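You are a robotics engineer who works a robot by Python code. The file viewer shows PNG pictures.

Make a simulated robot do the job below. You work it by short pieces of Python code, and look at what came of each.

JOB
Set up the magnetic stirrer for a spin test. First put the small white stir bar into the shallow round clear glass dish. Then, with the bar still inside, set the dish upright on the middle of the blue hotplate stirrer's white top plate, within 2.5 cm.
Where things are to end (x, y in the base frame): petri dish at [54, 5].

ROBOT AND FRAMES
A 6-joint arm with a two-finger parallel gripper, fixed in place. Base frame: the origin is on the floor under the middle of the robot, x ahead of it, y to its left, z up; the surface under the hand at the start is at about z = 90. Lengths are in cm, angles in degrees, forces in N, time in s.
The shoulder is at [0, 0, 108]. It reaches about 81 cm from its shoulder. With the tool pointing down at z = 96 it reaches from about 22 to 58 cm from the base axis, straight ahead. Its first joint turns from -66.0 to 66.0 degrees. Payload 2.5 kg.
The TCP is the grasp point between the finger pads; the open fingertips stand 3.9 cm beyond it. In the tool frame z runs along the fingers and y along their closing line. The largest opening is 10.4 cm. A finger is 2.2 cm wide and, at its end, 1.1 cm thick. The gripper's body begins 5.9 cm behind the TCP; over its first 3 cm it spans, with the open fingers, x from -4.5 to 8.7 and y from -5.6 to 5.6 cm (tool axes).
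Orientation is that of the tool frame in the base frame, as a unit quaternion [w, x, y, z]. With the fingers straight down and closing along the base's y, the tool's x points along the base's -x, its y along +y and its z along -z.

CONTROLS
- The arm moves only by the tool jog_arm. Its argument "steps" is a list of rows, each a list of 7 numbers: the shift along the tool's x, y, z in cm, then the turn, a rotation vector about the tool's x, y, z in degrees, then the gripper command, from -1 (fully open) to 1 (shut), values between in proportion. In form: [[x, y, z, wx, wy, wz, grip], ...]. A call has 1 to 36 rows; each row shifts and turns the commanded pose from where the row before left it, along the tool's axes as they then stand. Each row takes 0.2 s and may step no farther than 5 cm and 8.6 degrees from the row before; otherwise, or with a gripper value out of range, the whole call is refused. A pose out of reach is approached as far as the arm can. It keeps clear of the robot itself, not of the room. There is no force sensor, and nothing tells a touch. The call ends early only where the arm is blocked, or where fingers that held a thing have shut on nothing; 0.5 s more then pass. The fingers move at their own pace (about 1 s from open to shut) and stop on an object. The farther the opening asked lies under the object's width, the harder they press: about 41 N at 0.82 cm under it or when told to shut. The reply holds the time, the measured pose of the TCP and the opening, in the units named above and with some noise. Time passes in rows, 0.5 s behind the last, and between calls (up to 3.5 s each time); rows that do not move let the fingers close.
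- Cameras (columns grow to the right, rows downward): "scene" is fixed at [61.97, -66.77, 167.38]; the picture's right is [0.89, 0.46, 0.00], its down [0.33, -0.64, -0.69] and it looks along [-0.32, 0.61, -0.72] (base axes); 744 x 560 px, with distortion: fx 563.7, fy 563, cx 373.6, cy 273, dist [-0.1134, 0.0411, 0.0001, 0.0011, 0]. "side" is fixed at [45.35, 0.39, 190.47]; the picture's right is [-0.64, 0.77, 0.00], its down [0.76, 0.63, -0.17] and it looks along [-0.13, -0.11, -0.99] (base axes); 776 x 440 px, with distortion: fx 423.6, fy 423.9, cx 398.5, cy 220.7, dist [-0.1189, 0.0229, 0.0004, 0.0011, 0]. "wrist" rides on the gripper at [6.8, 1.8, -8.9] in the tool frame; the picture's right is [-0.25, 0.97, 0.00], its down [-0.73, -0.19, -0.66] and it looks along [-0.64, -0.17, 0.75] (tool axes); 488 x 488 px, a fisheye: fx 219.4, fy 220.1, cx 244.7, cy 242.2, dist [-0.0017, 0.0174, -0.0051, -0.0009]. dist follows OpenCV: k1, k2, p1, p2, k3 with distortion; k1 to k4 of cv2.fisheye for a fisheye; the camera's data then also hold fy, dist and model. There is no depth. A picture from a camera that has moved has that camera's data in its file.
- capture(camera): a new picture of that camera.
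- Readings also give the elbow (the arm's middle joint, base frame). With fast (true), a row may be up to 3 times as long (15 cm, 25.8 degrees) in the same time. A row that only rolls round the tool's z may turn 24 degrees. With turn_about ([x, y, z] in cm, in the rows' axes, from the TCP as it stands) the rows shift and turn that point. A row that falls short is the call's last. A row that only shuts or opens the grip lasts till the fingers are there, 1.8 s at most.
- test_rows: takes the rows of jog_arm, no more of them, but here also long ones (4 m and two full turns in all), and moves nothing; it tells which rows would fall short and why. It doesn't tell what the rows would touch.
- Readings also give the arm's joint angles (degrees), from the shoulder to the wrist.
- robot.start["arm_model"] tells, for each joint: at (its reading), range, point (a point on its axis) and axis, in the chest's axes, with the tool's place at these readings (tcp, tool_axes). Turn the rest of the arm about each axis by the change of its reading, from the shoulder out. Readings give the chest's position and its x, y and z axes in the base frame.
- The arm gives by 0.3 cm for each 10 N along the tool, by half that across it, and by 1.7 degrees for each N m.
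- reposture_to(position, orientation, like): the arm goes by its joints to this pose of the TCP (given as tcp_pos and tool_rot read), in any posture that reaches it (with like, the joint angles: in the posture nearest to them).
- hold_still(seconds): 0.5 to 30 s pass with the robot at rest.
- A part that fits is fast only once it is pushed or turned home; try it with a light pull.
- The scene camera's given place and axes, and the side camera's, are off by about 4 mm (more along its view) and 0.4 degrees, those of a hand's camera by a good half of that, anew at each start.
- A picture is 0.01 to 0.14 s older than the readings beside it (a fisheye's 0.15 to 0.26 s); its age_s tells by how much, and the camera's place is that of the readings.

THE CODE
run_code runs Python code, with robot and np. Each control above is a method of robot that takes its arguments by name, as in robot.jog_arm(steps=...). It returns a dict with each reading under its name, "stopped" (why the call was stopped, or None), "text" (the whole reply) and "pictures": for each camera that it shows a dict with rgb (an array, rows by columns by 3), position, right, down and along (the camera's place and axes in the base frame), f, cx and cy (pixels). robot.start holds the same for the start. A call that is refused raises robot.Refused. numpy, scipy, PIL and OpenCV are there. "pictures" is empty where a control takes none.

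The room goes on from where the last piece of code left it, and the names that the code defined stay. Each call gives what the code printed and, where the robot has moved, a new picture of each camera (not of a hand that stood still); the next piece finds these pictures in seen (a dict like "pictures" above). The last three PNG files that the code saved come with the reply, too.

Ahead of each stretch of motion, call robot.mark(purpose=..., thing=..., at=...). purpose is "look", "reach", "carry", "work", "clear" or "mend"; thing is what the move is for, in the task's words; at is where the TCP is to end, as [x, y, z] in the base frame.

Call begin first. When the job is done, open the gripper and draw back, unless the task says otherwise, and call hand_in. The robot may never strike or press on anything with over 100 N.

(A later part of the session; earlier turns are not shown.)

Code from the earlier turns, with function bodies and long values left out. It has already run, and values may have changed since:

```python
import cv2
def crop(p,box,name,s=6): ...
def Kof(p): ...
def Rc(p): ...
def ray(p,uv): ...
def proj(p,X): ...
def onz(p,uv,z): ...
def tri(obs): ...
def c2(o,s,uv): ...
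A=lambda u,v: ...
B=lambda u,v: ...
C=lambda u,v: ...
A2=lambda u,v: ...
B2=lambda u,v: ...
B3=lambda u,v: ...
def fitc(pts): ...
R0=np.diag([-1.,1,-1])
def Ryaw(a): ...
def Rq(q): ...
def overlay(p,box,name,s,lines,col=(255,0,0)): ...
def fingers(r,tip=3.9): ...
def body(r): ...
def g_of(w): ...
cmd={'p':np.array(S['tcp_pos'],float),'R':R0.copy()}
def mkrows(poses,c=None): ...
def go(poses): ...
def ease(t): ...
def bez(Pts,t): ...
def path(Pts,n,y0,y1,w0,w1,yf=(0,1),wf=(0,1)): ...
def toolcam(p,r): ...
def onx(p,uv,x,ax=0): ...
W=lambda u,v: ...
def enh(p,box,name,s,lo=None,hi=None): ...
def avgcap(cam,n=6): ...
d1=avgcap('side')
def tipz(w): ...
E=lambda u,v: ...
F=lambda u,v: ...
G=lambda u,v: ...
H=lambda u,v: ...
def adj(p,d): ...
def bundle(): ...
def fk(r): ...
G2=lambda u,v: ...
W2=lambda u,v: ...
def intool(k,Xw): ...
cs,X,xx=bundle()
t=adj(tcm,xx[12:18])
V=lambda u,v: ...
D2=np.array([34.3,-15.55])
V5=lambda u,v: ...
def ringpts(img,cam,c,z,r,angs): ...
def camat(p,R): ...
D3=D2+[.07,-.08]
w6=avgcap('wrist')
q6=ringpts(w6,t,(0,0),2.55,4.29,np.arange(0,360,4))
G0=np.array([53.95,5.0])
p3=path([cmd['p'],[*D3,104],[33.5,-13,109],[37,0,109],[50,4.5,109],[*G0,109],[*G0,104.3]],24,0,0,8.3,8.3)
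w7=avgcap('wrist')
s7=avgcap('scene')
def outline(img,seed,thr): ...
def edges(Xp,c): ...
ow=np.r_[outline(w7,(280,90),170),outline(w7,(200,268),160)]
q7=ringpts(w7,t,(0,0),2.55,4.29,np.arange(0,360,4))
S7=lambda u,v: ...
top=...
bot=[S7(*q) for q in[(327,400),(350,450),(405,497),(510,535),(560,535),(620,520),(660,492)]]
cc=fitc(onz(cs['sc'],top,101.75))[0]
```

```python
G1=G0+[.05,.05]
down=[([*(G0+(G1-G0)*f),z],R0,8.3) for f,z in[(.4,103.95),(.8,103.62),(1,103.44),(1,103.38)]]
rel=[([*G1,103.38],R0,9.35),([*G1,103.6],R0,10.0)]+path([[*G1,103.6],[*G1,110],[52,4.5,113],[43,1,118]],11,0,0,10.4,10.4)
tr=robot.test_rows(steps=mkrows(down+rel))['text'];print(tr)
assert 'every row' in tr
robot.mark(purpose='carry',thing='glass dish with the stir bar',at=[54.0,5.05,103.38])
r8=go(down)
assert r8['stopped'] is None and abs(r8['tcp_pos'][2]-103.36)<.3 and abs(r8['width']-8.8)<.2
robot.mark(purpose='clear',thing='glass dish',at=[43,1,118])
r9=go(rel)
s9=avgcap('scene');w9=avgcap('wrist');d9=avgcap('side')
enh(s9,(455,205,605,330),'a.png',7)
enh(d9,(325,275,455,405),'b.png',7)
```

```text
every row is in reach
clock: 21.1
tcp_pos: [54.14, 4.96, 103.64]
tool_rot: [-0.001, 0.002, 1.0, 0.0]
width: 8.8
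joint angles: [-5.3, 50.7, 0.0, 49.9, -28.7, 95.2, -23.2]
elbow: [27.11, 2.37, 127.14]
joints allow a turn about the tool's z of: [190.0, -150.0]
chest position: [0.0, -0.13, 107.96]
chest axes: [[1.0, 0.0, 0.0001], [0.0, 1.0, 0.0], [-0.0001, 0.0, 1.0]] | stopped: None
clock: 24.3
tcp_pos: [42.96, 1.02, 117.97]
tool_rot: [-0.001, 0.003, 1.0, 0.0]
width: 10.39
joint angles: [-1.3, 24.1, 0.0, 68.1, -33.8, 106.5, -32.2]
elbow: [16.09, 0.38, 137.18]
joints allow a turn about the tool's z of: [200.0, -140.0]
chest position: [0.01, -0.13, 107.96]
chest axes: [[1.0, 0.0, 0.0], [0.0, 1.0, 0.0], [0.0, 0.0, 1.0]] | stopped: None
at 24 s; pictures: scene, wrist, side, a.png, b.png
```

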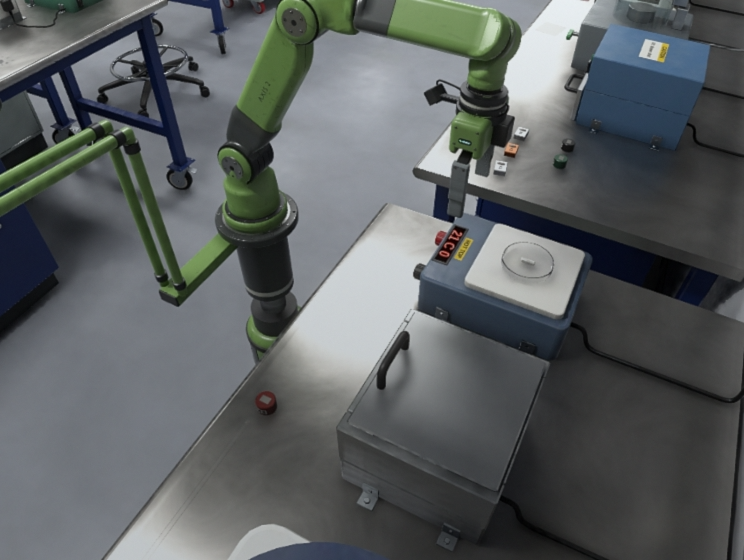

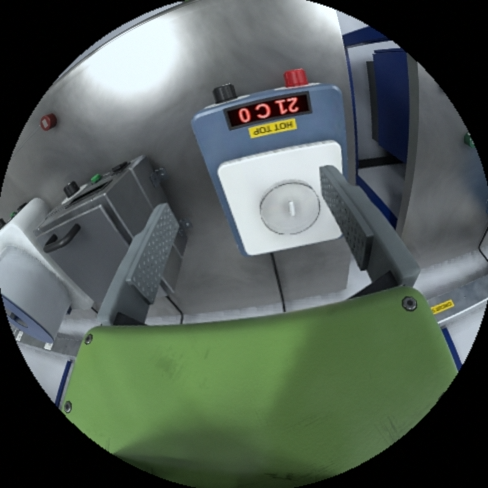

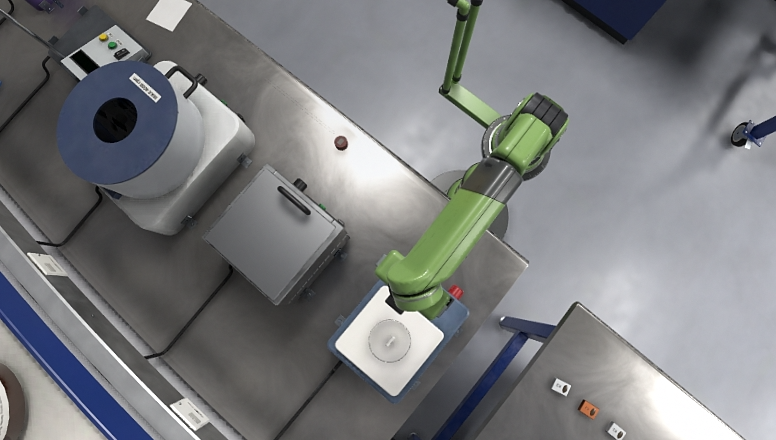

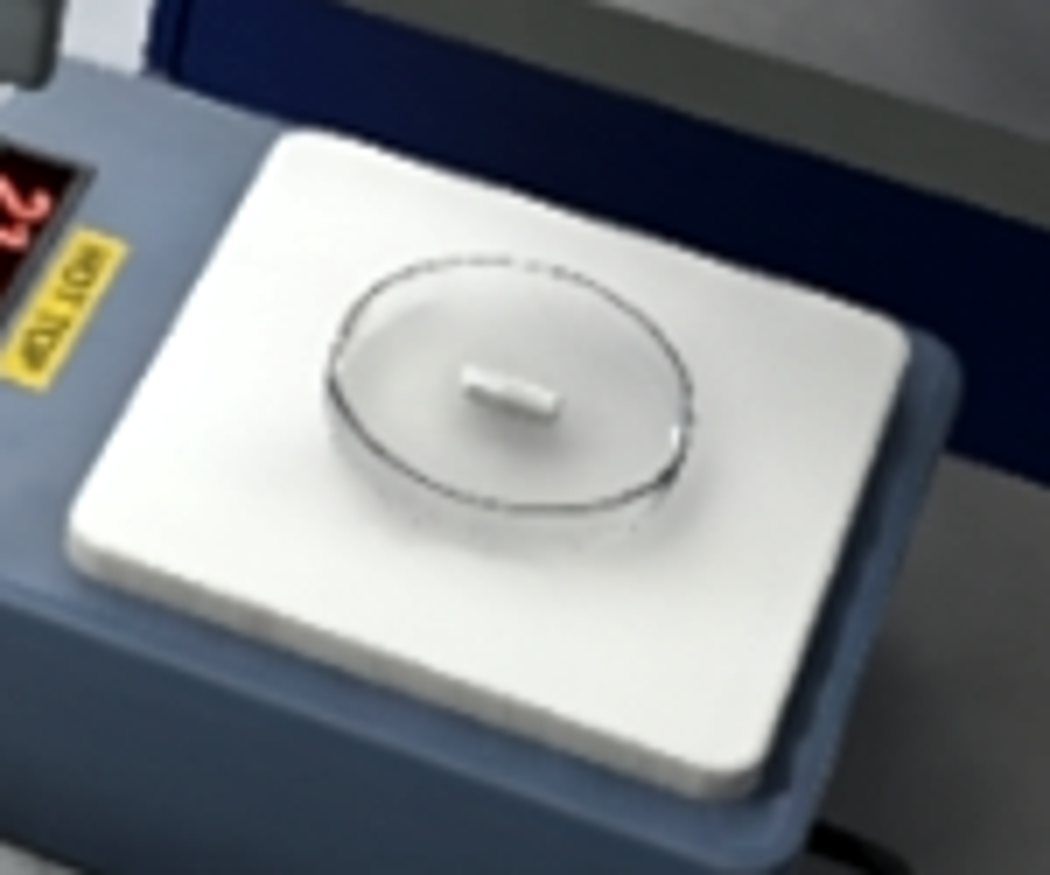

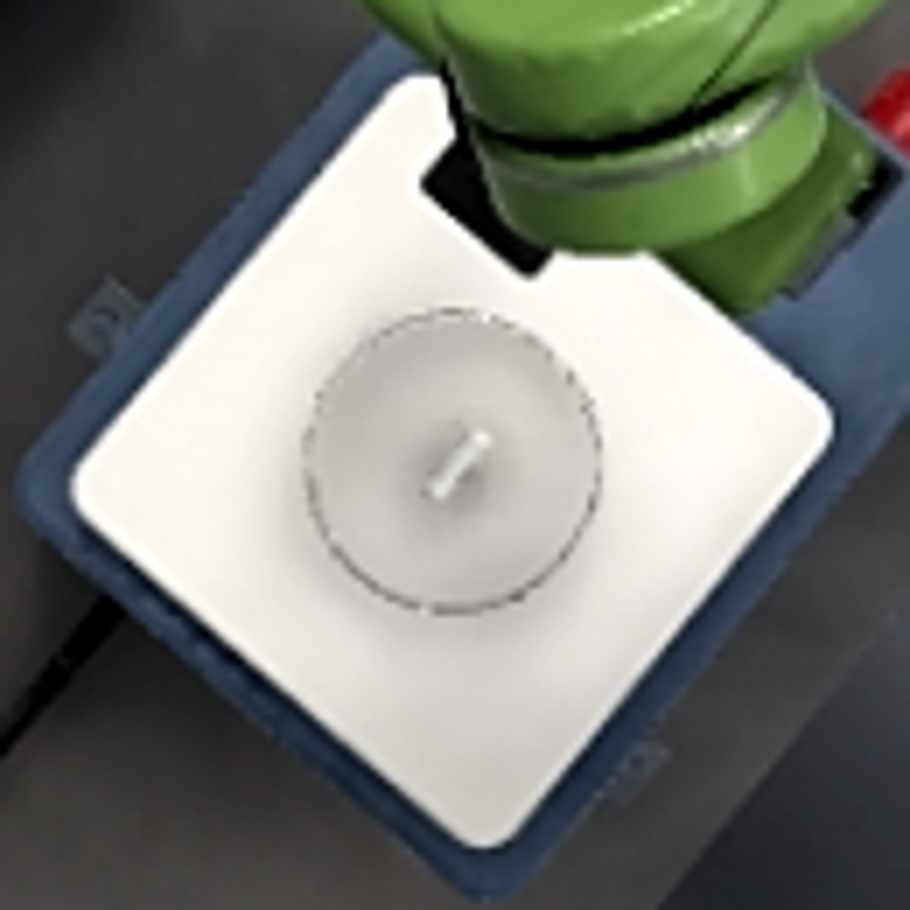

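```python
S9=lambda u,v:c2((325,275),7,(u,v))
print('side',fitc(onz(cs['sd'],[S9(*q) for q in[(455,311),(570,378),(600,460),(565,560),(470,611),(385,597),(325,535),(308,465),(345,360)]],101.0)))
print('scene',fitc(onz(cs['sc'],[S7(*q) for q in[(480,260),(390,277),(333,370),(370,442),(450,495),(545,511),(640,492),(691,410),(650,325),(570,275)]],101.0)))
print('bar',tri([(cs['sc'],S7(510,393)),(cs['sd'],S9(458,465))]))
```

```text
side (array([53.83,  4.97,  4.33]), np.float64(0.048))
scene (array([53.84,  5.08,  4.35]), np.float64(0.032))
bar (array([ 53.85,   5.17, 100.54]), [array([-0.1, -0. ]), array([-0. ,  0.1])])
at 24 s; pictures: none, as the robot has not moved
```

Request:
hand_in()

```text
Handed in.
```

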